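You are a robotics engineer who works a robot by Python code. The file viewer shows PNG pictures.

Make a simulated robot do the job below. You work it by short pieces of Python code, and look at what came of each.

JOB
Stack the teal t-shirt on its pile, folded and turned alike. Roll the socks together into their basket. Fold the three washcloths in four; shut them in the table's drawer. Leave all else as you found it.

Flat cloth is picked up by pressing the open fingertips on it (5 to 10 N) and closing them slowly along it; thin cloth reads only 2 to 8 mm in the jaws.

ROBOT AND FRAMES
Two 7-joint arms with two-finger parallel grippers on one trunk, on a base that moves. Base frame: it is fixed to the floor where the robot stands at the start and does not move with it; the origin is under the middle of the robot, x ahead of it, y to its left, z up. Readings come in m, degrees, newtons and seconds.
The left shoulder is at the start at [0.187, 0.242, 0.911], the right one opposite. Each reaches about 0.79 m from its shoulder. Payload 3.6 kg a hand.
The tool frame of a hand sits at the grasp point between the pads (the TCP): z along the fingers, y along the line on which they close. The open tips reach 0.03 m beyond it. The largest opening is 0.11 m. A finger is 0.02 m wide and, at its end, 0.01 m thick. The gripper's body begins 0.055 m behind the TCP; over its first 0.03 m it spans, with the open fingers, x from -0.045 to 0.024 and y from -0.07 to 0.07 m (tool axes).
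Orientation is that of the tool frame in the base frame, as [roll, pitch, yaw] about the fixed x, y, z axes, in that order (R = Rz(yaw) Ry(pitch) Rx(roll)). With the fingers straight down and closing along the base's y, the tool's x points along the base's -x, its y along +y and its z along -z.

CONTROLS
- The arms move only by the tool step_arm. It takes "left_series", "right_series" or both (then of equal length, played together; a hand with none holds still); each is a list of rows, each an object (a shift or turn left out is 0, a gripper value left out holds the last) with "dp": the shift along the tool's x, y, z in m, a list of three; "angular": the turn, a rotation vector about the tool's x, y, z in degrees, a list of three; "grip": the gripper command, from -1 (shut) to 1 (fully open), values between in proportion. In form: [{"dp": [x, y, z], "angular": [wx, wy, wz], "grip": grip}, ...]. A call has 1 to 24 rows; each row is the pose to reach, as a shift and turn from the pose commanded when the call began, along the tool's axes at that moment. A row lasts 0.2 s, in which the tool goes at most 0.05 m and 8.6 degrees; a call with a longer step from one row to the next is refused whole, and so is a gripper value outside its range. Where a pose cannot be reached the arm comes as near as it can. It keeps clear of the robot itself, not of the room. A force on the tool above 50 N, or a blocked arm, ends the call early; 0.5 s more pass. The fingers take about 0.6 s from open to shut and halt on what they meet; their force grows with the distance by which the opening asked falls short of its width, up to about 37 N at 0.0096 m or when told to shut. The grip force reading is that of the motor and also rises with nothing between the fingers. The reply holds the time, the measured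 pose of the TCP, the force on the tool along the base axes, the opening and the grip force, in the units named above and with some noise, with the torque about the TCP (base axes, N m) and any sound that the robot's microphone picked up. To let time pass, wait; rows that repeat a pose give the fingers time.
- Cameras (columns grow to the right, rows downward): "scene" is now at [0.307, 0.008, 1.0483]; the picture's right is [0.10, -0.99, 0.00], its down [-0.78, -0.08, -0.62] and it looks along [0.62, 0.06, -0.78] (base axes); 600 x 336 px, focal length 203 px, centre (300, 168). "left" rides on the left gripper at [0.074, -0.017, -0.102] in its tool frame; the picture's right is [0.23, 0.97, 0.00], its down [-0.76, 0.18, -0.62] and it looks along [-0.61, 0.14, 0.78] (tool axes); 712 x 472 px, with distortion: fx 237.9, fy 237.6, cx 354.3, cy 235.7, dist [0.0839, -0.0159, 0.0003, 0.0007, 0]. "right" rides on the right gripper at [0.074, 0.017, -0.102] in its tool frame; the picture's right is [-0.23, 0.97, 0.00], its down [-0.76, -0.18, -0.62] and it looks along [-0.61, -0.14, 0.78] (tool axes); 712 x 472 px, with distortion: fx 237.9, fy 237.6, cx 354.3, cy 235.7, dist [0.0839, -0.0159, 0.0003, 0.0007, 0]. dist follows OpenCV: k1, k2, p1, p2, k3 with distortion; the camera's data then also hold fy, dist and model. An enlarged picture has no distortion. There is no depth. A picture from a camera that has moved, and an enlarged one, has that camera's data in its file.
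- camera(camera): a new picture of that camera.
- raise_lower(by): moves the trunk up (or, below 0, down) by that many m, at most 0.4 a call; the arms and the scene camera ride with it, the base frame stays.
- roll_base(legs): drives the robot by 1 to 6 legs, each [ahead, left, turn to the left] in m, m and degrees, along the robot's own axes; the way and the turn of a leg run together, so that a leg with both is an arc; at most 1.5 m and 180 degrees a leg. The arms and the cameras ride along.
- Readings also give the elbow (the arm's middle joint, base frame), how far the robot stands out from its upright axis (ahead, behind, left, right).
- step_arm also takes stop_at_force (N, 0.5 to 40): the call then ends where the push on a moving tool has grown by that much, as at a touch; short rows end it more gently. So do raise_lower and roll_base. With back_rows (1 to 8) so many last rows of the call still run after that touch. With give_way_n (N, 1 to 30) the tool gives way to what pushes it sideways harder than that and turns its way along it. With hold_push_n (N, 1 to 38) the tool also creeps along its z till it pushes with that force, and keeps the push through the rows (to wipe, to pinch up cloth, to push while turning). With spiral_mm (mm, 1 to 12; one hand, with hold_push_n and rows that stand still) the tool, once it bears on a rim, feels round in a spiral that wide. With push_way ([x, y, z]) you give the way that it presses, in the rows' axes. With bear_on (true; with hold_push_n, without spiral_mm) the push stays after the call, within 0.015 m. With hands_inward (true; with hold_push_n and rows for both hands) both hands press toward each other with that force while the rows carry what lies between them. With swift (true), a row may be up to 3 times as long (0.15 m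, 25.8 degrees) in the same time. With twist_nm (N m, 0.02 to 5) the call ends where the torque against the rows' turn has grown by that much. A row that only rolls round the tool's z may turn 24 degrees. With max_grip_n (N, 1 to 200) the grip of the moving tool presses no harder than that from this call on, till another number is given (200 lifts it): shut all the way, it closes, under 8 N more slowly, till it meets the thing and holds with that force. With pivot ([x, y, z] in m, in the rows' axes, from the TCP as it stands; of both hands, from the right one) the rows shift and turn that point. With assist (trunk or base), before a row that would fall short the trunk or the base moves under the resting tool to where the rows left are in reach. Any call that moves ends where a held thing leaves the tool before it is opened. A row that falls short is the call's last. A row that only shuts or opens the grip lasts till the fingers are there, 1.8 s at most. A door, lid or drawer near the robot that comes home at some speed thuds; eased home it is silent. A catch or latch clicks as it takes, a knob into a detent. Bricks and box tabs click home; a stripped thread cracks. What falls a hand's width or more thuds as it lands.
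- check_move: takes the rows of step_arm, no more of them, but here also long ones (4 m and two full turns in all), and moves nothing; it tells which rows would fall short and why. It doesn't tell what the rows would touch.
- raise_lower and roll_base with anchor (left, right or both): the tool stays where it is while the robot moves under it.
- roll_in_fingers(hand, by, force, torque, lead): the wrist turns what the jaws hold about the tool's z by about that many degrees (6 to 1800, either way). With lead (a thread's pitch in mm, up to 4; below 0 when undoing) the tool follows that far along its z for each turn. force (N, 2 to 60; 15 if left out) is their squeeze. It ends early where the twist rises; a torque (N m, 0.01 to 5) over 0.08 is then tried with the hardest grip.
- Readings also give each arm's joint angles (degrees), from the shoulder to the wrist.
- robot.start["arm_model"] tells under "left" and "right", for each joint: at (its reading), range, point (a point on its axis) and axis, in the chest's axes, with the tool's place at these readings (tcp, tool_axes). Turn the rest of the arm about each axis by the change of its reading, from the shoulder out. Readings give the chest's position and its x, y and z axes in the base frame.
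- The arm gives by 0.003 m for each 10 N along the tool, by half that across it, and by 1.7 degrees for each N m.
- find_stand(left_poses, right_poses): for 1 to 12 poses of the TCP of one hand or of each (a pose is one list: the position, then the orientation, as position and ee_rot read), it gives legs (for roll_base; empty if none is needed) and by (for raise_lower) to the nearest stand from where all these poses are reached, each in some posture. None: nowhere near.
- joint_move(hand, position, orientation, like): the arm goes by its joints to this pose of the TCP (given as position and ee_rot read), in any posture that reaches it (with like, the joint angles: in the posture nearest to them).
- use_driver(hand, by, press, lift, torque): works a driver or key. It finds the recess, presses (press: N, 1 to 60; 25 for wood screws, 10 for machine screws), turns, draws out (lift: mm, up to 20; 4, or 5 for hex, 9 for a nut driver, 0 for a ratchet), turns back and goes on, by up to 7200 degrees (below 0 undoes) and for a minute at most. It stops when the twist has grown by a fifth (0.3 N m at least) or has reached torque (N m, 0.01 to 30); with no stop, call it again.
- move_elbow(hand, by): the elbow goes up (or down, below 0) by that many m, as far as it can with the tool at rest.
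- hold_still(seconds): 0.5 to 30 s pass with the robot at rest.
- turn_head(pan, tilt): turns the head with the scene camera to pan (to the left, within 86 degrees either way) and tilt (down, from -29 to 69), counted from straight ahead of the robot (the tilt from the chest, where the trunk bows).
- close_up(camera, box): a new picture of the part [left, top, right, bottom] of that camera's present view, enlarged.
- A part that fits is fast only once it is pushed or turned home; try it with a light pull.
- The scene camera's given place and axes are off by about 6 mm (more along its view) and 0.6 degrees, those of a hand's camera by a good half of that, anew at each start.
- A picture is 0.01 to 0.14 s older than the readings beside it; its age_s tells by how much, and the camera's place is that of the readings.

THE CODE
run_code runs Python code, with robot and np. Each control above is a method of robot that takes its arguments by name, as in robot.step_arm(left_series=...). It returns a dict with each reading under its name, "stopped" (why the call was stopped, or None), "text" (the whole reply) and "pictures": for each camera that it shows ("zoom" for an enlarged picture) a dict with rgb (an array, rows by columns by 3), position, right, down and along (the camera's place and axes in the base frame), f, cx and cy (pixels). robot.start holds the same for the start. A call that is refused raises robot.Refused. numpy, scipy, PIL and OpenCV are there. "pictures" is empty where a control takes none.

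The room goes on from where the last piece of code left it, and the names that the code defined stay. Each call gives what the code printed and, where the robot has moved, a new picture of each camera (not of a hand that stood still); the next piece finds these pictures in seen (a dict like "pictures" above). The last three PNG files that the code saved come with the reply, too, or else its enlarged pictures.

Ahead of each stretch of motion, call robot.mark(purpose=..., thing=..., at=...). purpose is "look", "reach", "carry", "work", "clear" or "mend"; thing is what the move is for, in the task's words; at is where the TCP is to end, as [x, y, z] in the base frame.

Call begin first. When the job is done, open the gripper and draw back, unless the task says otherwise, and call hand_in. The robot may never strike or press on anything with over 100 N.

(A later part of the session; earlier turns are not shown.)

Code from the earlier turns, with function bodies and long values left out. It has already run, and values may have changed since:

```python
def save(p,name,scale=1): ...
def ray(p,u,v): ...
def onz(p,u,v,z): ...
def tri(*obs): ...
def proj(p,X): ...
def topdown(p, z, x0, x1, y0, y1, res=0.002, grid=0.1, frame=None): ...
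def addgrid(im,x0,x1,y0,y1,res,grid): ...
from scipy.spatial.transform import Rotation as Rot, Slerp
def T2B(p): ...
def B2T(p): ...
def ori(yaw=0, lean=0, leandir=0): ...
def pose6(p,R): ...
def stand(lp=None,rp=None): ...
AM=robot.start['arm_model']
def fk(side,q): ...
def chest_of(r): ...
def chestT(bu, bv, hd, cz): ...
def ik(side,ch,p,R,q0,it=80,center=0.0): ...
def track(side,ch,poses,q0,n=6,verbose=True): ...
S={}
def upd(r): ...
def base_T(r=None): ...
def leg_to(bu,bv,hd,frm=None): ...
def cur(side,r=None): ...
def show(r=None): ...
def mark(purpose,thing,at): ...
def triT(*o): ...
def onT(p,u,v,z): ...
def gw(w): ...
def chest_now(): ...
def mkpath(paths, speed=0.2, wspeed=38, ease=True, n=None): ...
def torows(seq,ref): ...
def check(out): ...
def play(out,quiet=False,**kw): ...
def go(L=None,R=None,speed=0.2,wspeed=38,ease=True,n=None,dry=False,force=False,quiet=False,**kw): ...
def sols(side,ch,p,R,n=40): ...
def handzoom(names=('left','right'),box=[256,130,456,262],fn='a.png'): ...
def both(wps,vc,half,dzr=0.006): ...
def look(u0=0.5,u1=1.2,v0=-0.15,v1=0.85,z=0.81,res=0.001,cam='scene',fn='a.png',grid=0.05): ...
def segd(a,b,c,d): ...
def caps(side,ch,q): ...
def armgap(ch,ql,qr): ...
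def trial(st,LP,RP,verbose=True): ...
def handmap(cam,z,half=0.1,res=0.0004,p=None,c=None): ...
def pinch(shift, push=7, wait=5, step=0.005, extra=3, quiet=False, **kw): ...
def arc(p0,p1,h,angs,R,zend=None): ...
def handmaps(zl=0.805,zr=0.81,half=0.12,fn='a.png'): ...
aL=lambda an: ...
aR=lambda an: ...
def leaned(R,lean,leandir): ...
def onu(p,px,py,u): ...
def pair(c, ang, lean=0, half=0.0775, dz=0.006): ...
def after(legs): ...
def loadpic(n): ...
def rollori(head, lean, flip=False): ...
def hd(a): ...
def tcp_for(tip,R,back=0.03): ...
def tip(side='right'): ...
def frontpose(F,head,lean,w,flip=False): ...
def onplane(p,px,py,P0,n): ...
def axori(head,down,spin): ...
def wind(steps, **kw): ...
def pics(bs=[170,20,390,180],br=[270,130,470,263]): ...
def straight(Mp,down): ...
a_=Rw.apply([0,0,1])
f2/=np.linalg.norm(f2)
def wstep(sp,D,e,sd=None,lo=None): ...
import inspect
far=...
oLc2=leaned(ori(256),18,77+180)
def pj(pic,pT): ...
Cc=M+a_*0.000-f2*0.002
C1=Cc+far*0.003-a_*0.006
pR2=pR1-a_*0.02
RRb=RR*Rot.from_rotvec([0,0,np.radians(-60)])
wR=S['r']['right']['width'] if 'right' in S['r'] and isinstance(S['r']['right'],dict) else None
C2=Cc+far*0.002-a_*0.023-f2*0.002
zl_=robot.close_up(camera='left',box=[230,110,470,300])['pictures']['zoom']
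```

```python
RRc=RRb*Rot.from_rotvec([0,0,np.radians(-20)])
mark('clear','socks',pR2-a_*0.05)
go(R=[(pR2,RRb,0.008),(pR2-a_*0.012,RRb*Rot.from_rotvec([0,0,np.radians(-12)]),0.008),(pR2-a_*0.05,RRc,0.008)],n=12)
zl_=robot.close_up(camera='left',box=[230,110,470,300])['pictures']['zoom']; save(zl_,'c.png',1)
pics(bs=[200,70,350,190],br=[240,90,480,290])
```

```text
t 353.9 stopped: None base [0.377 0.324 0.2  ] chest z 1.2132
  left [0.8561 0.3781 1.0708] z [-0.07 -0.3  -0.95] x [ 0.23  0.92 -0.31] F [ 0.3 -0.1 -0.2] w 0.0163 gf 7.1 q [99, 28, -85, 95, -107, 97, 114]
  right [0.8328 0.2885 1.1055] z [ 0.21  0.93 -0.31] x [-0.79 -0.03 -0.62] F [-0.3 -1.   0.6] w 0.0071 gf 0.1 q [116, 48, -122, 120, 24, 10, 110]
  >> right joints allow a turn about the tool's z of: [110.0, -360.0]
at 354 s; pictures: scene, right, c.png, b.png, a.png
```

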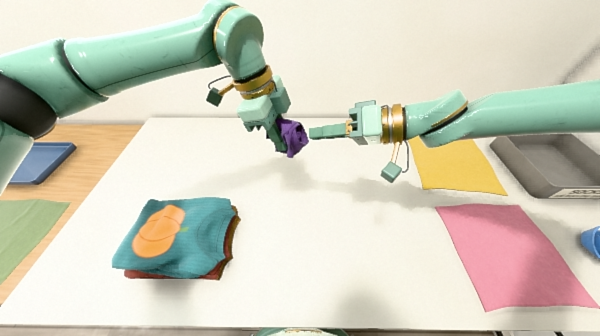

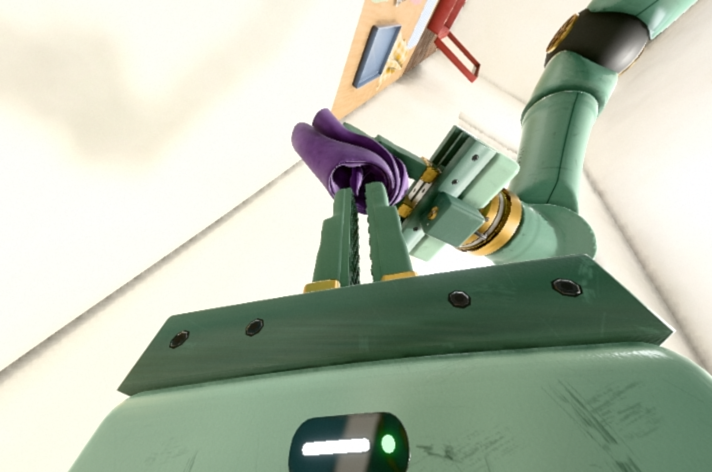

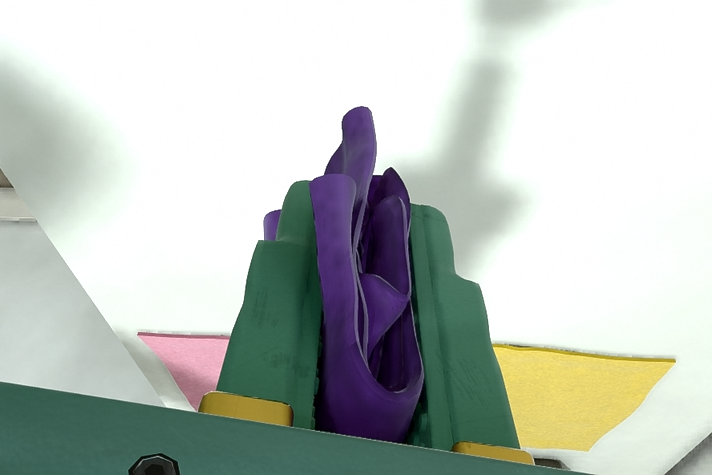

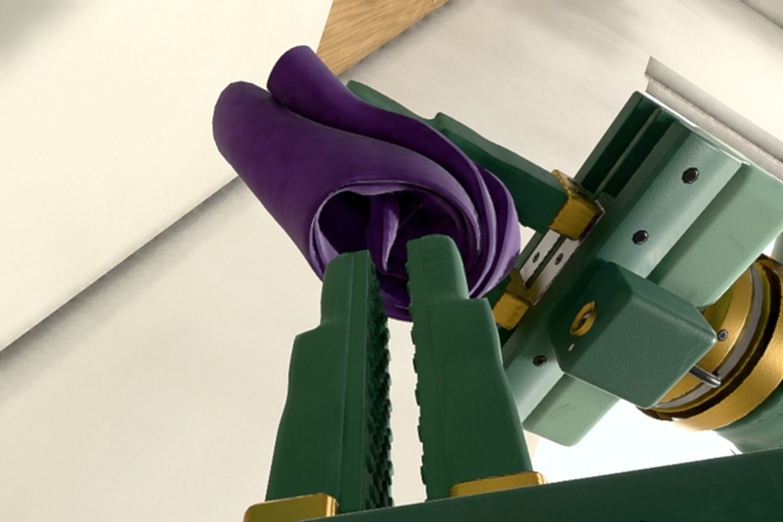

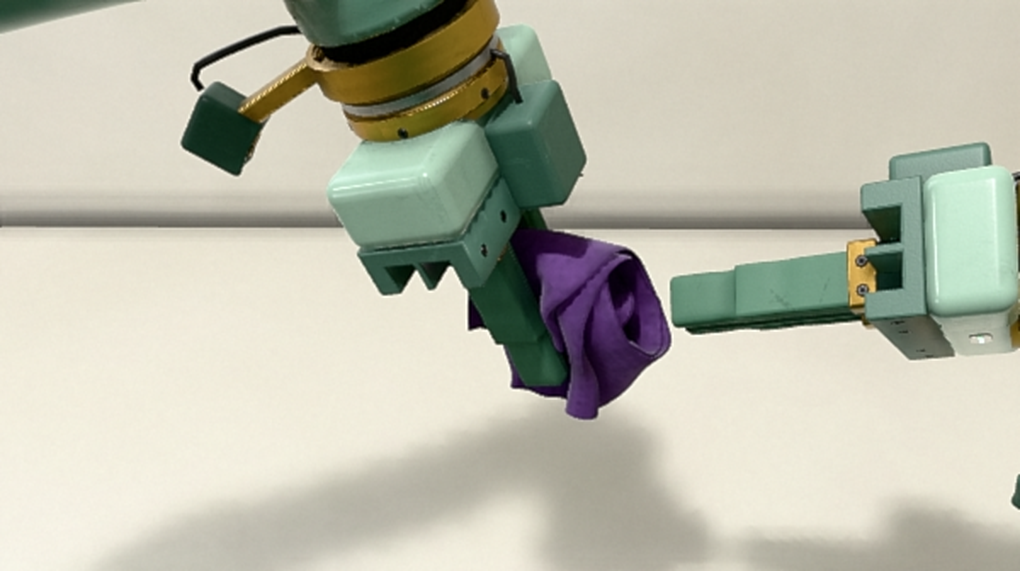

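```python
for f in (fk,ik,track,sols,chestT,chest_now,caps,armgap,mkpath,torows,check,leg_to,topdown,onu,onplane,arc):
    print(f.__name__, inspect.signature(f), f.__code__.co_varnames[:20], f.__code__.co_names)
print(S['r']['text'])
r_=robot.close_up(camera='scene',box=[440,100,600,300])['pictures']['zoom']; save(r_,'a.png',2)
o_=fk('left',np.array(S['r']['left_joint angles']),chest_now()); print(type(o_),[np.shape(x) for x in o_])
```

```text
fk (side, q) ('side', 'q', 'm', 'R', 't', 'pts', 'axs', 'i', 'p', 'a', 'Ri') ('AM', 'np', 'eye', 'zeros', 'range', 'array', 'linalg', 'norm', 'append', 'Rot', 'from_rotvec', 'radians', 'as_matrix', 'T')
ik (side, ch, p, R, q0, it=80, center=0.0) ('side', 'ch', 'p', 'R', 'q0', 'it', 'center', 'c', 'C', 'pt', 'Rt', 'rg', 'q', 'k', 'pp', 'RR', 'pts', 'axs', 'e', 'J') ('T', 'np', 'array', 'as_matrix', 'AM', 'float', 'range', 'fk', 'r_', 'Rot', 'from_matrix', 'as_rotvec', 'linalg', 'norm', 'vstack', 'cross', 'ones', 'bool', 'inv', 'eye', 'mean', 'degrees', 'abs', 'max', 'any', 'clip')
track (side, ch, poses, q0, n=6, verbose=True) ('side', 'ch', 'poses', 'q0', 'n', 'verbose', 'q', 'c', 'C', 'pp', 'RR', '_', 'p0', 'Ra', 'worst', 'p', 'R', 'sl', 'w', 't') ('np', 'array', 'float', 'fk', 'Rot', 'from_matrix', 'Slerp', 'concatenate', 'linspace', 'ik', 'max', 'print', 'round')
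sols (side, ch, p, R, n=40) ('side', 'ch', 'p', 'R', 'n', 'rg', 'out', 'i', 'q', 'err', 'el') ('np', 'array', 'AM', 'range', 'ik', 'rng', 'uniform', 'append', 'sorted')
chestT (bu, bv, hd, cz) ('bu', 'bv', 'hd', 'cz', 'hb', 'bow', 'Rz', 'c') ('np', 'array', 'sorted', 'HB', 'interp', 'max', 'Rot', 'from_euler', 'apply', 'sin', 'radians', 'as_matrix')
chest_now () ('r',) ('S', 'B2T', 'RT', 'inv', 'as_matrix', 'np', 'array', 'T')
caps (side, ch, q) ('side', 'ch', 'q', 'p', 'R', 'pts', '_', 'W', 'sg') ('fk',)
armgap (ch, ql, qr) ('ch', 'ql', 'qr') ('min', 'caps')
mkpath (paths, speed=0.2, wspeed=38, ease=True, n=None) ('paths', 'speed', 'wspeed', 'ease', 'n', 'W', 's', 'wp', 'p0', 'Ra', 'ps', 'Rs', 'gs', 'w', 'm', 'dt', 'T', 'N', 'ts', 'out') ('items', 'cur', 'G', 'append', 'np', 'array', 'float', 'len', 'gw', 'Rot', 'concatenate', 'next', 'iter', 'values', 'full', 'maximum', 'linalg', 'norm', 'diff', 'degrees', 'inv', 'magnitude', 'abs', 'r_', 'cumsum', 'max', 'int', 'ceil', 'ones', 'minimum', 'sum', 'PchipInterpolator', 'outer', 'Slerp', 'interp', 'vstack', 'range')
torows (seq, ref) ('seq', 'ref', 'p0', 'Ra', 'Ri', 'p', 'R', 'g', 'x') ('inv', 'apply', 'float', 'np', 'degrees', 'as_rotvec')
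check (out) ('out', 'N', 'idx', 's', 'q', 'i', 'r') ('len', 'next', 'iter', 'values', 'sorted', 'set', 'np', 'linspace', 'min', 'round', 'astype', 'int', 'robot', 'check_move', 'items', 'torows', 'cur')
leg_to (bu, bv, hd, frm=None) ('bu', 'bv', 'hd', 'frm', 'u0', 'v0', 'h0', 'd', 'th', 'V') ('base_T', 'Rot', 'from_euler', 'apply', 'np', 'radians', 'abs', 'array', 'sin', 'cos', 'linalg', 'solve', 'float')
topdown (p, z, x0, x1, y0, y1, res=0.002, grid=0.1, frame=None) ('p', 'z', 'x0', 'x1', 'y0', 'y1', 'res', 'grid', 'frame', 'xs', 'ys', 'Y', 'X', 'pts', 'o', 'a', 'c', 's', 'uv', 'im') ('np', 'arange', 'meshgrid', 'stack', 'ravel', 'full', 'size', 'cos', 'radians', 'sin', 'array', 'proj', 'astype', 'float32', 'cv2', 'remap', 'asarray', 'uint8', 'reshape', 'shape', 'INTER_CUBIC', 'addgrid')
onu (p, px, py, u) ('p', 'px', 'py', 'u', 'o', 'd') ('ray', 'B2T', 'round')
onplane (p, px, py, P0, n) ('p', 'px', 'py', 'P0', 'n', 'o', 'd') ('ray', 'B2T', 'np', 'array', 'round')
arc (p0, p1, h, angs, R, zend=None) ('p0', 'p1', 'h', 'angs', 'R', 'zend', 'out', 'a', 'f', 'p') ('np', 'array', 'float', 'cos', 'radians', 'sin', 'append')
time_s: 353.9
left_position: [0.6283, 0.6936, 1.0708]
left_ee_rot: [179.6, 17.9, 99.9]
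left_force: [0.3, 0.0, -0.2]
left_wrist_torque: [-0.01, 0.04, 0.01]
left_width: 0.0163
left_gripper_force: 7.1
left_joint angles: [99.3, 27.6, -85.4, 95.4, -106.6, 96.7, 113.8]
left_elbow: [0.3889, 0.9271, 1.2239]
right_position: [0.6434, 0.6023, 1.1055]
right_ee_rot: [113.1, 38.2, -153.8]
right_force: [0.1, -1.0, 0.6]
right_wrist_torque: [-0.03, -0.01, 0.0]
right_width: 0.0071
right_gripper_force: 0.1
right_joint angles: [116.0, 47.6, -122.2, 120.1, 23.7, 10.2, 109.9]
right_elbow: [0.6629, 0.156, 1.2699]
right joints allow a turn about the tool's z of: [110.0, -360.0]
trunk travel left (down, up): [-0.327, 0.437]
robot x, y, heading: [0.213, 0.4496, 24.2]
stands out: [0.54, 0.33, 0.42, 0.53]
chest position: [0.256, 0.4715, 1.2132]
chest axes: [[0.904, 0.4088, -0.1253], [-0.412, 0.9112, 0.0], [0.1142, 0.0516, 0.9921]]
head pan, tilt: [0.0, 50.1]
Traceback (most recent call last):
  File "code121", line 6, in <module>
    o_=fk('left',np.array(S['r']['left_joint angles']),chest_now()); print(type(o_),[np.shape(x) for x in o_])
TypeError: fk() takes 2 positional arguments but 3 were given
at 354 s; pictures: a.png
```

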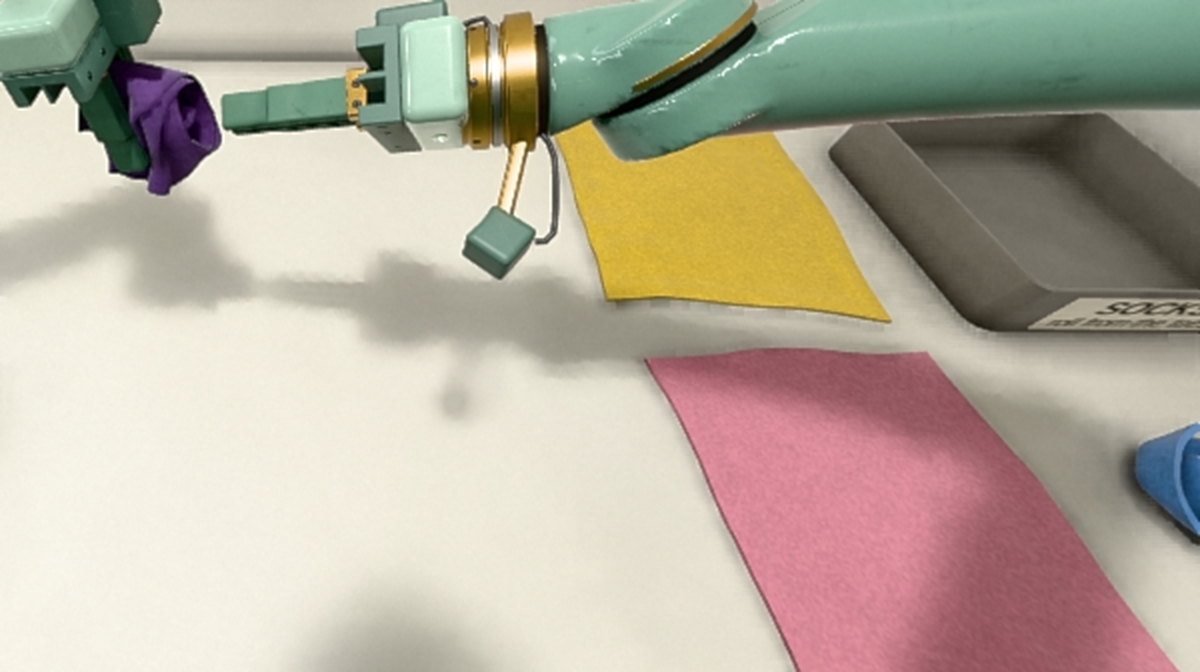

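```python
def armpts(side,ch,q):
    p__,R__,pts__,_=fk(side,np.array(q,float)); c__,C__=ch
    return np.array([c__+C__@x for x in pts__]+[c__+C__@p__])
qLn=np.array(S['r']['left_joint angles']); qRn=np.array(S['r']['right_joint angles'])
print(armpts('right',chest_now(),qRn).round(3)); print(B2T(np.array(S['r']['right_elbow'])))
o_=ik('left',chest_now(),cur('left')[0],cur('left')[1],qLn); print(o_)
o_=track('left',chest_now(),[(cur('left')[0],cur('left')[1])],qLn); print(o_)
print(caps('right',chest_now(),qRn))
print([ (j.get('range') if isinstance(j,dict) else j) for j in (AM['right']['joints'] if 'joints' in AM['right'] else [])], AM['right'].keys())
print(AM['right'].get('range'),AM['left'].get('range'))
```

```text
[[ 0.446  0.153  1.211]
 [ 0.446  0.085  1.211]
 [ 0.506  0.016  1.231]
 [ 0.669 -0.128  1.27 ]
 [ 0.727 -0.058  1.237]
 [ 0.793  0.112  1.164]
 [ 0.804  0.163  1.147]
 [ 0.832  0.288  1.106]]
[ 0.6690402  -0.12711263  1.2699    ]
(array([  99.29152717,   27.5531487 ,  -85.49686569,   95.20243766,
       -106.61102464,   96.76065758,  113.71228698]), np.float64(4.709532831477754e-06), array([0.7323197 , 0.68866111, 1.22388632]))
left [0.86 0.38 1.07] err 0.000 [ 104.   28.  -92.   95. -100.   91.  115.] elb [0.73 0.69 1.24]
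(array([ 104.07734873,   27.64818451,  -91.91136291,   95.20193919,
       -100.11654443,   90.98527923,  114.93173173]), np.float64(7.722043694365356e-08))
[(array([0.44608597, 0.08492329, 1.21079424]), array([ 0.66869706, -0.12751764,  1.26988749]), 0.06), (array([ 0.66869706, -0.12751764,  1.26988749]), array([0.79259513, 0.11173463, 1.16417536]), 0.05), (array([0.79259513, 0.11173463, 1.16417536]), array([0.81342278, 0.20454919, 1.13341388]), 0.05), (array([0.85362433, 0.20019403, 1.09891808]), array([0.79517468, 0.23733401, 1.17105896]), 0.035), (array([0.73658266, 0.18994908, 1.10224286]), array([0.77578892, 0.1755313 , 1.11786396]), 0.025)]
[] dict_keys(['at', 'range', 'point', 'axis', 'slides', 'tcp', 'tool_axes'])
[[-66.0, 170.0], [-23.0, 147.0], [-147.0, 147.0], [2.0, 144.0], [-164.0, 164.0], [-164.0, 164.0], [-172.0, 172.0]] [[-66.0, 170.0], [-23.0, 147.0], [-147.0, 147.0], [2.0, 144.0], [-164.0, 164.0], [-164.0, 164.0], [-172.0, 172.0]]
at 354 s; pictures: none, as the robot has not moved
```

```python
def rel2T(st_,x,y,z):
    h_=np.radians(st_[2]); return np.array([st_[0]+x*np.cos(h_)-y*np.sin(h_), st_[1]+x*np.sin(h_)+y*np.cos(h_), z])
opts={'A':(np.array([0.93,-0.46,0.845]),ori(270,28,0)),'B':(np.array([0.945,-0.46,0.845]),ori(180,28,-90)),'C':(np.array([0.96,-0.49,0.845]),ori(225,30,-45))}
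for cz in (1.21,1.13):
  for st_ in [(0.36,-0.10,-15),(0.36,-0.10,-30),(0.36,-0.15,-15),(0.36,-0.15,-30),(0.35,-0.10,-45),(0.35,-0.05,-45)]:
    ch_=chestT(*st_,cz); s_=''
    for k_,(p_,R_) in opts.items():
        q_,e_=track('left',ch_,[(p_+np.array([-0.03,0.03,0.16]),R_),(p_,R_)],qLn,verbose=False)
        q_,e_,el_=ik('left',ch_,p_,R_,q_)
        s_+=f' {k_}: {e_:.3f} j2 {q_[1]:.0f} j4 {q_[3]:.0f} j7 {q_[6]:.0f}|'
    pr_=rel2T(st_,0.38,-0.24,1.0)
    q_,e_=track('right',ch_,[(pr_,ori(st_[2]-60))],[110,40,-100,110,-115,100,-80],verbose=False)
    print(cz,st_,s_,' Relb',armpts('right',ch_,q_)[3].round(2),'Rhand',pr_.round(2))
```

```text
1.21 (0.36, -0.1, -15)  A: 0.108 j2 -21 j4 33 j7 151| B: 0.080 j2 -22 j4 18 j7 35| C: 0.096 j2 -22 j4 25 j7 105|  Relb [ 0.47 -0.64  1.23] Rhand [ 0.66 -0.43  1.  ]
1.21 (0.36, -0.1, -30)  A: 0.034 j2 -20 j4 17 j7 149| B: 0.025 j2 -11 j4 13 j7 31| C: 0.045 j2 -14 j4 23 j7 109|  Relb [ 0.33 -0.66  1.23] Rhand [ 0.57 -0.5   1.  ]
1.21 (0.36, -0.15, -15)  A: 0.060 j2 -22 j4 32 j7 154| B: 0.052 j2 -16 j4 22 j7 33| C: 0.061 j2 -20 j4 24 j7 101|  Relb [ 0.47 -0.69  1.23] Rhand [ 0.66 -0.48  1.  ]
1.21 (0.36, -0.15, -30)  A: 0.000 j2 -19 j4 18 j7 150| B: 0.000 j2 -1 j4 27 j7 34| C: 0.000 j2 -13 j4 17 j7 100|  Relb [ 0.33 -0.71  1.23] Rhand [ 0.57 -0.55  1.  ]
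1.21 (0.35, -0.1, -45)  A: 0.000 j2 3 j4 39 j7 162| B: 0.000 j2 20 j4 45 j7 51| C: 0.000 j2 10 j4 40 j7 120|  Relb [ 0.18 -0.63  1.23] Rhand [ 0.45 -0.54  1.  ]
1.21 (0.35, -0.05, -45)  A: 0.026 j2 -9 j4 22 j7 159| B: 0.010 j2 -1 j4 7 j7 27| C: 0.025 j2 -8 j4 6 j7 98|  Relb [ 0.18 -0.58  1.23] Rhand [ 0.45 -0.49  1.  ]
1.13 (0.36, -0.1, -15)  A: 0.080 j2 -21 j4 39 j7 149| B: 0.052 j2 -18 j4 27 j7 41| C: 0.076 j2 -18 j4 38 j7 114|  Relb [ 0.48 -0.65  1.18] Rhand [ 0.66 -0.43  1.  ]
1.13 (0.36, -0.1, -30)  A: 0.002 j2 -21 j4 21 j7 144| B: 0.000 j2 -1 j4 35 j7 45| C: 0.000 j2 -14 j4 24 j7 104|  Relb [ 0.33 -0.66  1.18] Rhand [ 0.57 -0.5   1.  ]
1.13 (0.36, -0.15, -15)  A: 0.037 j2 -22 j4 37 j7 145| B: 0.018 j2 -18 j4 24 j7 33| C: 0.027 j2 -22 j4 28 j7 99|  Relb [ 0.48 -0.7   1.18] Rhand [ 0.66 -0.48  1.  ]
1.13 (0.36, -0.15, -30)  A: 0.000 j2 -4 j4 54 j7 160| B: 0.000 j2 13 j4 58 j7 56| C: 0.000 j2 3 j4 55 j7 121|  Relb [ 0.33 -0.71  1.18] Rhand [ 0.57 -0.55  1.  ]
1.13 (0.35, -0.1, -45)  A: 0.000 j2 13 j4 63 j7 164| B: 0.000 j2 31 j4 68 j7 64| C: 0.000 j2 21 j4 65 j7 128|  Relb [ 0.18 -0.64  1.18] Rhand [ 0.45 -0.54  1.  ]
1.13 (0.35, -0.05, -45)  A: 0.000 j2 -1 j4 39 j7 157| B: 0.000 j2 19 j4 51 j7 57| C: 0.000 j2 8 j4 43 j7 119|  Relb [ 0.18 -0.59  1.18] Rhand [ 0.45 -0.49  1.  ]
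at 354 s; pictures: none, as the robot has not moved
```

```python
b0=base_T()
def T2rel(st_,p_):
    h_=np.radians(st_[2]); d=np.array(p_[:2])-np.array(st_[:2]); return np.array([d[0]*np.cos(h_)+d[1]*np.sin(h_),-d[0]*np.sin(h_)+d[1]*np.cos(h_),p_[2]])
for st_ in [(0.35,-0.04,-42),(0.36,-0.02,-45),(0.36,-0.05,-38)]:
  ch_=chestT(*st_,1.13)
  p_,R_=opts['B']
  q_,e_=track('left',ch_,[(p_+np.array([-0.03,0.03,0.16]),R_),(p_,R_)],qLn,verbose=False); qLb,e_,_=ik('left',ch_,p_,R_,q_)
  print(st_,'left err',round(e_,3),qLb.round())
  for hv in [(0.45,-0.2),(0.48,-0.12),(0.52,-0.15),(0.42,-0.1)]:
    q1_,e1=track('right',chest_now(),[(rel2T(b0,hv[0]-0.035,hv[1],1.10),ori(0))],qRn,n=20,verbose=False)
    pr_=rel2T(st_,hv[0],hv[1],1.02)
    q2_,e2,_=ik('right',ch_,pr_,ori(st_[2]),q1_)
    print('   hover',hv,pr_.round(2),round(e1,3),q2_.round(),'elb',armpts('right',ch_,q2_)[3].round(2),'gap',round(armgap(ch_,qLb,q2_),3))
print(stand(lp=[opts['B']]))
```

```text
(0.35, -0.04, -42) left err 0.0 [  91.    9.  -91.   37. -100.   63.   49.]
   hover (0.45, -0.2) [ 0.55 -0.49  1.02] 0.12 [ 149.   27. -146.   89.  -61.   95.  165.] elb [ 0.33 -0.52  1.32] gap 0.294
   hover (0.48, -0.12) [ 0.63 -0.45  1.02] 0.111 [ 145.    9. -146.   78.  -51.   94.  168.] elb [ 0.42 -0.47  1.32] gap 0.197
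   hover (0.52, -0.15) [ 0.64 -0.5   1.02] 0.091 [ 141.   11. -146.   71.  -56.   96.  167.] elb [ 0.42 -0.49  1.3 ] gap 0.212
   hover (0.42, -0.1) [ 0.6  -0.4   1.02] 0.132 [ 154.    8. -146.   92.  -42.   87.  170.] elb [ 0.4  -0.44  1.36] gap 0.197
(0.36, -0.02, -45) left err 0.0 [  91.   11.  -92.   40. -101.   62.   53.]
   hover (0.45, -0.2) [ 0.54 -0.48  1.02] 0.12 [ 149.   27. -146.   89.  -61.   95.  165.] elb [ 0.32 -0.5   1.32] gap 0.305
   hover (0.48, -0.12) [ 0.61 -0.44  1.02] 0.111 [ 145.    9. -146.   78.  -51.   94.  168.] elb [ 0.4  -0.45  1.32] gap 0.209
   hover (0.52, -0.15) [ 0.62 -0.49  1.02] 0.091 [ 141.   11. -146.   71.  -56.   96.  167.] elb [ 0.4  -0.47  1.3 ] gap 0.223
   hover (0.42, -0.1) [ 0.59 -0.39  1.02] 0.132 [ 154.    8. -146.   92.  -42.   87.  170.] elb [ 0.39 -0.43  1.36] gap 0.209
(0.36, -0.05, -38) left err 0.0 [ 91.   3. -92.  33. -99.  63.  47.]
   hover (0.45, -0.2) [ 0.59 -0.48  1.02] 0.12 [ 149.   27. -146.   89.  -61.   95.  165.] elb [ 0.37 -0.53  1.32] gap 0.253
   hover (0.48, -0.12) [ 0.66 -0.44  1.02] 0.111 [ 145.    9. -146.   78.  -51.   94.  168.] elb [ 0.46 -0.47  1.32] gap 0.158
   hover (0.52, -0.15) [ 0.68 -0.49  1.02] 0.091 [ 141.   11. -146.   71.  -56.   96.  167.] elb [ 0.46 -0.49  1.3 ] gap 0.171
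   hover (0.42, -0.1) [ 0.63 -0.39  1.02] 0.132 [ 154.    8. -146.   92.  -42.   87.  170.] elb [ 0.43 -0.45  1.36] gap 0.162
([[0.0, -0.675, 0.0], [0.0, 0.0, -15.0]], -0.1)
at 354 s; pictures: scene
```

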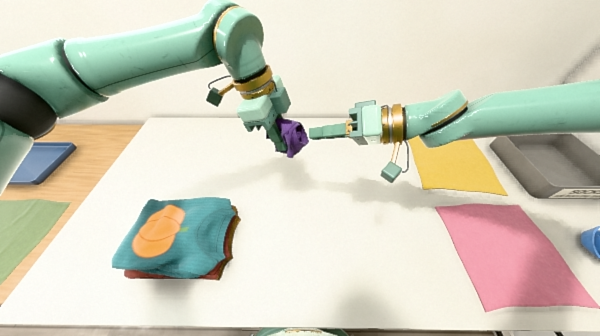

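```python
ch_=chest_now()
pH=rel2T(b0,0.445,-0.16,1.10)
qH,e_,el_=ik('right',ch_,pH,ori(0),[115,25,-105,90,70,-90,40]); print(qH.round(),e_,el_.round(2),pH.round(3))
rollc=cur('left')[0]-a_*0.03
for t_ in np.linspace(0,1,11):
    q_=qRn+(qH-qRn)*t_
    pp_,RR_,_,_=fk('right',q_); c__,C__=ch_; P_=c__+C__@pp_; Z_=(C__@RR_)[:,2]
    print(round(t_,1),(P_+0.03*Z_).round(3),Z_.round(2),'to roll',round(np.linalg.norm(P_+0.03*Z_-rollc),3),'gap',round(armgap(ch_,qLn,q_),3))
st_=(0.36,-0.03,-44); ch2=chestT(*st_,1.13)
print(armpts('right',ch2,qH).round(2))
for t_ in np.linspace(0,1,6):
    s_=[b0[i]+(st_[i]-b0[i])*t_ for i in range(3)]
    A_=armpts('right',chestT(*s_,1.21),qH); B_=armpts('left',chestT(*s_,1.21),qLn)
    print(np.round(s_,2),'R min v',A_[:,1].min().round(2),'L elbow',B_[3].round(2))
print(leg_to(*st_))
```

```text
[ 122.   39. -106.  110.  139. -101.   99.] 1.3545131999500186e-06 [ 0.69 -0.09  1.31] [0.823 0.166 1.1  ]
0.0 [0.839 0.316 1.096] [ 0.21  0.93 -0.31] to roll 0.04 gap 0.096
0.1 [0.876 0.307 1.098] [ 0.36  0.86 -0.35] to roll 0.054 gap 0.085
0.2 [0.906 0.293 1.095] [ 0.47  0.78 -0.42] to roll 0.081 gap 0.081
0.3 [0.926 0.275 1.088] [ 0.54  0.67 -0.51] to roll 0.107 gap 0.08
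0.4 [0.935 0.256 1.078] [ 0.56  0.56 -0.61] to roll 0.127 gap 0.08
0.5 [0.933 0.237 1.068] [ 0.54  0.44 -0.71] to roll 0.142 gap 0.083
0.6 [0.923 0.219 1.059] [ 0.48  0.34 -0.81] to roll 0.152 gap 0.086
0.7 [0.904 0.203 1.054] [ 0.38  0.24 -0.89] to roll 0.159 gap 0.09
0.8 [0.879 0.189 1.054] [ 0.26  0.15 -0.95] to roll 0.166 gap 0.095
0.9 [0.851 0.177 1.059] [ 0.13  0.07 -0.99] to roll 0.175 gap 0.101
1.0 [0.823 0.166 1.07 ] [-0.  0. -1.] to roll 0.187 gap 0.107
[[ 0.31 -0.22  1.13]
 [ 0.26 -0.27  1.13]
 [ 0.27 -0.36  1.15]
 [ 0.32 -0.57  1.21]
 [ 0.41 -0.56  1.2 ]
 [ 0.59 -0.48  1.17]
 [ 0.59 -0.48  1.12]
 [ 0.58 -0.47  0.98]]
[0.38 0.32 0.2 ] R min v -0.09 L elbow [0.74 0.69 1.22]
[ 0.37  0.25 -8.64] R min v -0.21 L elbow [0.78 0.56 1.22]
[  0.37   0.18 -17.48] R min v -0.31 L elbow [0.82 0.42 1.22]
[  0.37   0.11 -26.32] R min v -0.4 L elbow [0.85 0.28 1.22]
[  0.36   0.04 -35.16] R min v -0.48 L elbow [0.87 0.13 1.22]
[ 3.6e-01 -3.0e-02 -4.4e+01] R min v -0.55 L elbow [ 0.87 -0.02  1.22]
[0.11880276574857455, -0.3435070085700002, -44.2]
at 354 s; pictures: none, as the robot has not moved
```

```python
print(np.round(AM['right']['axis'],2).tolist())
ch0=chestT(0.38,0.1,0,1.13)
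def ik_el(side,ch,p,R,q0,zel):
    # solve with the elbow's height wished
    from scipy.optimize import least_squares
    rg=np.array(AM[side]['range'],float)
    def res(q):
        pp,RR_,pts,_=fk(side,q); c,C=ch
        return np.r_[(c+C@pp-p)*10,Rot.from_matrix(R.as_matrix()@(C@RR_).T).as_rotvec()*2,((c+C@pts[3])[2]-zel)*0.3]
    o=least_squares(res,np.clip(q0,rg[:,0]+1,rg[:,1]-1),bounds=(rg[:,0],rg[:,1]),x_scale=50)
    return o.x,np.linalg.norm(o.fun[:6])/10
for P_ in ([0.62,-0.03,0.84],[0.88,-0.03,0.84],[0.75,-0.3,0.84],[0.75,0.1,0.95]):
  for o_n,o_ in (('y0',ori(0)),('y90',ori(90)),('y90 l40 f',ori(90,40,0)),('y90 l40 b',ori(90,40,180)),('y0 l40 L',ori(0,40,90)),('y0 l40 R',ori(0,40,-90))):
    q_,e_=ik_el('right',ch0,np.array(P_),o_,[105,30,-90,95,110,-95,60 if 'y0' in o_n else -20],1.12)
    print(P_,o_n,round(e_,4),q_.round())
```

```text
[[0.0, -1.0, 0.0], [0.51, 0.0, -0.86], [0.7, -0.59, 0.41], [-0.64, -0.26, 0.72], [-0.19, 0.97, 0.17], [-0.33, 0.58, -0.74], [0.47, 0.01, -0.88]]
[0.62, -0.03, 0.84] y0 0.0258 [ 104.   25. -120.  144.   97.  -86.  145.]
[0.62, -0.03, 0.84] y90 0.0257 [ 104.   25. -120.  144.   97.  -86.   55.]
[0.62, -0.03, 0.84] y90 l40 f 0.0482 [  96.  -23. -143.  144.  111. -149.  153.]
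[0.62, -0.03, 0.84] y90 l40 b 0.0 [ 104.   32. -123.  126.  138.  -77.   10.]
[0.62, -0.03, 0.84] y0 l40 L 0.0293 [ 110.   59. -147.  144.   57.  -19.   94.]
[0.62, -0.03, 0.84] y0 l40 R 0.0 [ 104.   -2. -122.  129.  135. -115.  169.]
[0.88, -0.03, 0.84] y0 0.0 [ 102.   30. -108.  100.  112.  -86.   94.]
[0.88, -0.03, 0.84] y90 0.0 [ 102.   30. -108.  100.  112.  -86.    4.]
[0.88, -0.03, 0.84] y90 l40 f 0.0 [ 104.   32. -122.  123.   57.  -87.   46.]
[0.88, -0.03, 0.84] y90 l40 b 0.0001 [  93.   14. -103.   56.  164. -130.   -2.]
[0.88, -0.03, 0.84] y0 l40 L 0.0 [ 104.   45. -119.  100.  137.  -40.   38.]
[0.88, -0.03, 0.84] y0 l40 R 0.0 [ 103.    6. -119.   83.  130. -125.  121.]
[0.75, -0.3, 0.84] y0 0.0 [ 114.   86. -122.  124.  104.  -87.   65.]
[0.75, -0.3, 0.84] y90 0.0 [ 114.   86. -122.  124.  104.  -87.  -25.]
[0.75, -0.3, 0.84] y90 l40 f 0.0 [  93.  104. -119.  140.   32.  -47.  -10.]
[0.75, -0.3, 0.84] y90 l40 b 0.0 [ 105.   63. -120.   94.  150. -120.  -21.]
[0.75, -0.3, 0.84] y0 l40 L 0.0 [ 37.  92. -53. 103. 150. -72.  11.]
[0.75, -0.3, 0.84] y0 l40 R 0.0 [ 106.   63. -126.  129.  103. -128.  118.]
[0.75, 0.1, 0.95] y0 0.0 [ 100.   14.  -86.  116.  129. -115.  141.]
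[0.75, 0.1, 0.95] y90 0.0 [ 100.   14.  -86.  116.  129. -115.   51.]
[0.75, 0.1, 0.95] y90 l40 f 0.0 [ 101.    5.  -97.  134.  109. -143.   91.]
[0.75, 0.1, 0.95] y90 l40 b 0.0034 [  93.   12.  -85.   90.  164. -124.   36.]
[0.75, 0.1, 0.95] y0 l40 L 0.0 [101.  38. -96. 131.  97. -53. 109.]
[0.75, 0.1, 0.95] y0 l40 R 0.0002 [ 116.  -12. -108.   92.  164. -140.  153.]
at 354 s; pictures: none, as the robot has not moved
```

```python
pH=rel2T(b0,0.455,-0.15,1.10)
qH,e_=ik_el('right',chest_now(),pH,ori(0),[105,30,-90,95,110,-95,90],1.22); print(qH.round(),e_)
print(armpts('right',chestT(0.36,-0.03,-44,1.13),qH)[3].round(2))
ps_=pose6(pH,ori(0))
mark('clear','socks',pH)
r=robot.joint_move(hand='right',position=ps_[:3],orientation=ps_[3:],like=[float(x) for x in qH]); upd(r); show()
print(B2T(np.array(r['right_elbow'])).round(3), r['stands out'])
ch2=chestT(0.36,-0.03,-44,1.13); print(armpts('right',ch2,r['right_joint angles']).round(2))
```

```text
[  98.   37.  -76.  107.  142. -130.  118.] 1.494535105132113e-10
[ 0.34 -0.57  1.11]
t 357.1 stopped: None base [0.377 0.324 0.2  ] chest z 1.2137
  left [0.8566 0.3781 1.0711] z [-0.07 -0.3  -0.95] x [ 0.23  0.92 -0.31] F [ 0.4 -0.2 -0.1] w 0.0163 gf 7.2 q [99, 28, -86, 95, -107, 97, 114]
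  right [0.8332 0.1756 1.1   ] z [-0.  0. -1.] x [-1. -0.  0.] F [-0.2 -0.1  0.3] w 0.0071 gf 0.1 q [97, 37, -76, 107, 142, -130, 118]
[ 0.713 -0.079  1.22 ] [0.54, 0.33, 0.42, 0.47]
[[ 0.31 -0.22  1.13]
 [ 0.26 -0.27  1.13]
 [ 0.27 -0.36  1.12]
 [ 0.34 -0.57  1.11]
 [ 0.43 -0.56  1.13]
 [ 0.6  -0.48  1.17]
 [ 0.6  -0.47  1.12]
 [ 0.59 -0.47  0.98]]
at 357 s; pictures: scene, right
```

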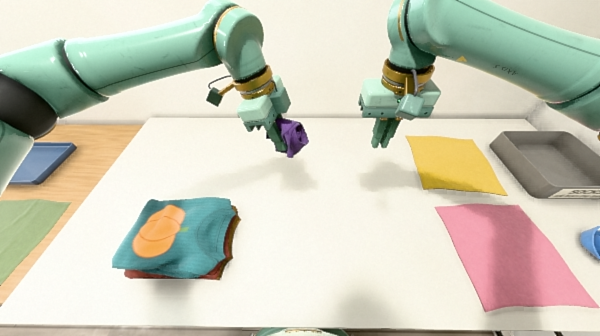

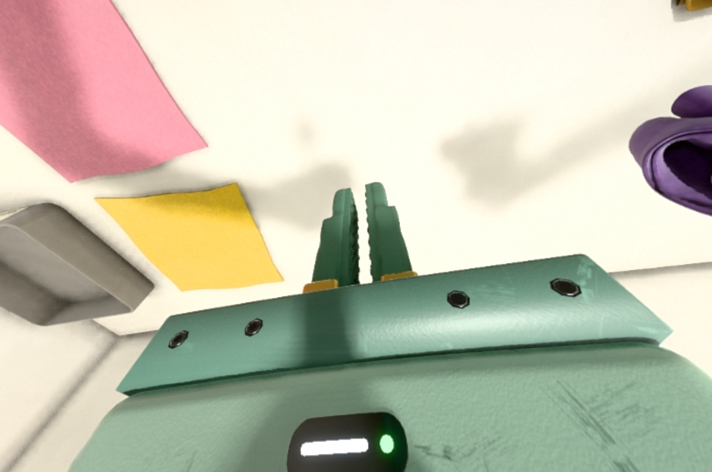

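```python
st_=(0.35,-0.03,-44)
lrel=T2rel(b0,cur('left')[0])
mark('carry','socks',rel2T(st_,*lrel))
r=robot.roll_base(legs=[leg_to(*st_)]); upd(r); show(); print(r['stopped'])
if r['stopped'] is None:
    r=robot.raise_lower(by=-0.08); upd(r); show()
print(B2T(np.array(r['right_elbow'])).round(3))
sc_=robot.camera(camera='scene')['pictures']['scene']; save(sc_,'b.png',2)
look(0.5,1.28,-0.72,0.0,z=0.81,res=0.001,fn='a.png')
```

```text
t 359.6 stopped: None base [ 3.52e-01 -3.10e-02 -4.40e+01] chest z 1.2138
  left [ 0.7294 -0.3251  1.0713] z [-0.26 -0.17 -0.95] x [ 0.81  0.5  -0.31] F [ 0.1 -0.1  0. ] w 0.0163 gf 6.9 q [99, 28, -86, 95, -107, 97, 114]
  right [ 0.5718 -0.4535  1.1007] z [ 0. -0. -1.] x [-0.72  0.7  -0.  ] F [-0.4 -0.1  0.6] w 0.0071 gf 0.1 q [98, 37, -76, 107, 142, -130, 118]
None
t 361.3 stopped: None base [ 3.52e-01 -3.10e-02 -4.40e+01] chest z 1.1354
  left [ 0.7276 -0.3254  0.993 ] z [-0.26 -0.17 -0.95] x [ 0.81  0.5  -0.31] F [-0.1 -0.5 -0.3] w 0.0163 gf 6.8 q [100, 30, -81, 102, -111, 100, 118]
  right [ 0.5695 -0.4543  1.0217] z [ 0. -0. -1.] x [-0.72  0.7  -0.01] F [-0.4 -0.   0.1] w 0.0071 gf 0.1 q [123, 39, -101, 113, 139, -104, 105]
[ 0.301 -0.563  1.223]
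at 362 s; pictures: scene, right, left, b.png, a.png
```

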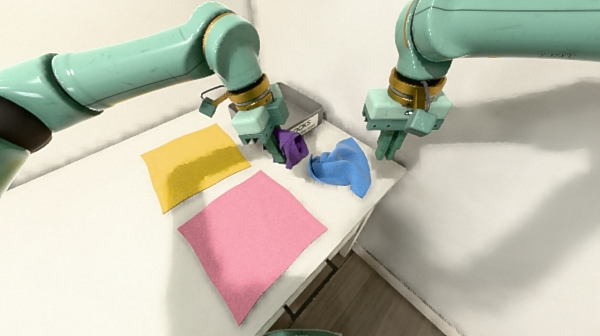

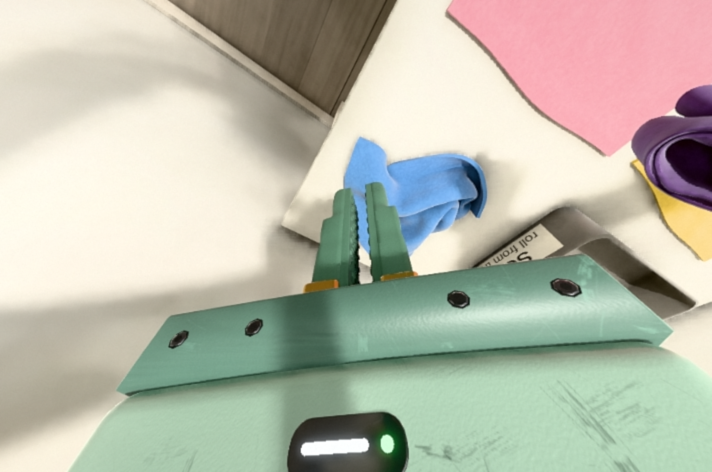

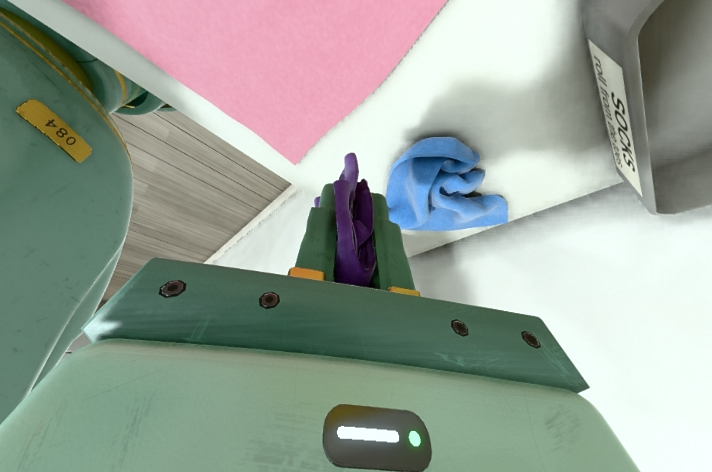

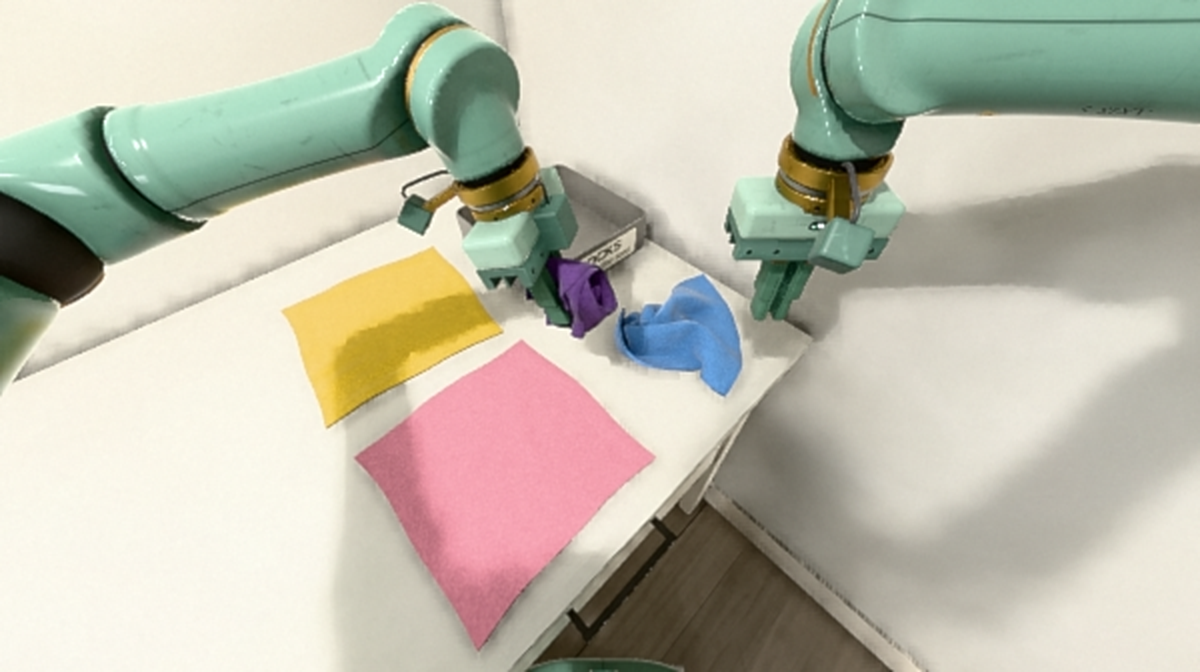

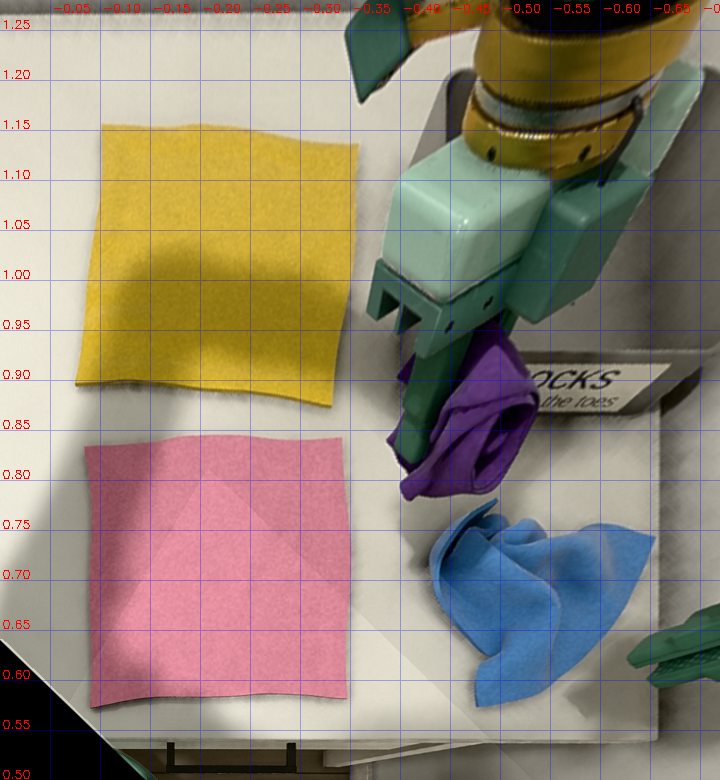

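```python
show()
BL={}
BL['l']=robot.close_up(camera='left',box=[370,120,530,240])['pictures']['zoom']
BL['r']=robot.close_up(camera='right',box=[330,125,500,265])['pictures']['zoom']
BL['s']=robot.close_up(camera='scene',box=[290,130,400,205])['pictures']['zoom']
oB=ori(180,25,-90)
hv=np.array([0.945,-0.445,0.945])
if cur('left')[0][0]<0.8:
    mark('carry','socks',hv)
    go(L=[(np.array([0.86,-0.39,0.985]),ori(195,14,-110),None),(hv,oB,None)],speed=0.18)
save(BL['l'],'c.png',1)
zs_=robot.close_up(camera='scene',box=[210,60,350,160])['pictures']['zoom']; save(zs_,'a.png',2)
zr_=robot.camera(camera='right')['pictures']['right']; save(zr_,'b.png',2)
```

```text
t 361.3 stopped: None base [ 3.52e-01 -3.10e-02 -4.40e+01] chest z 1.1354
  left [ 0.7276 -0.3254  0.993 ] z [-0.26 -0.17 -0.95] x [ 0.81  0.5  -0.31] F [-0.1 -0.5 -0.3] w 0.0163 gf 6.8 q [100, 30, -81, 102, -111, 100, 118]
  right [ 0.5695 -0.4543  1.0217] z [ 0. -0. -1.] x [-0.72  0.7  -0.01] F [-0.4 -0.   0.1] w 0.0071 gf 0.1 q [123, 39, -101, 113, 139, -104, 105]
t 363.9 stopped: None base [ 3.52e-01 -3.10e-02 -4.40e+01] chest z 1.1349
  left [ 0.9451 -0.4466  0.9422] z [-0.   -0.42 -0.91] x [ 1. -0. -0.] F [-0.  -0.3  0. ] w 0.0162 gf 6.9 q [98, 15, -85, 46, -111, 79, 51]
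  right [ 0.5702 -0.455   1.0207] z [ 0. -0. -1.] x [-0.72  0.7  -0.  ] F [-0.4 -0.   0.4] w 0.0071 gf 0.0 q [123, 39, -101, 113, 139, -104, 105]
  >> left joints allow a turn about the tool's z of: [220.0, -120.0]
at 365 s; pictures: scene, left, c.png, a.png, b.png
```

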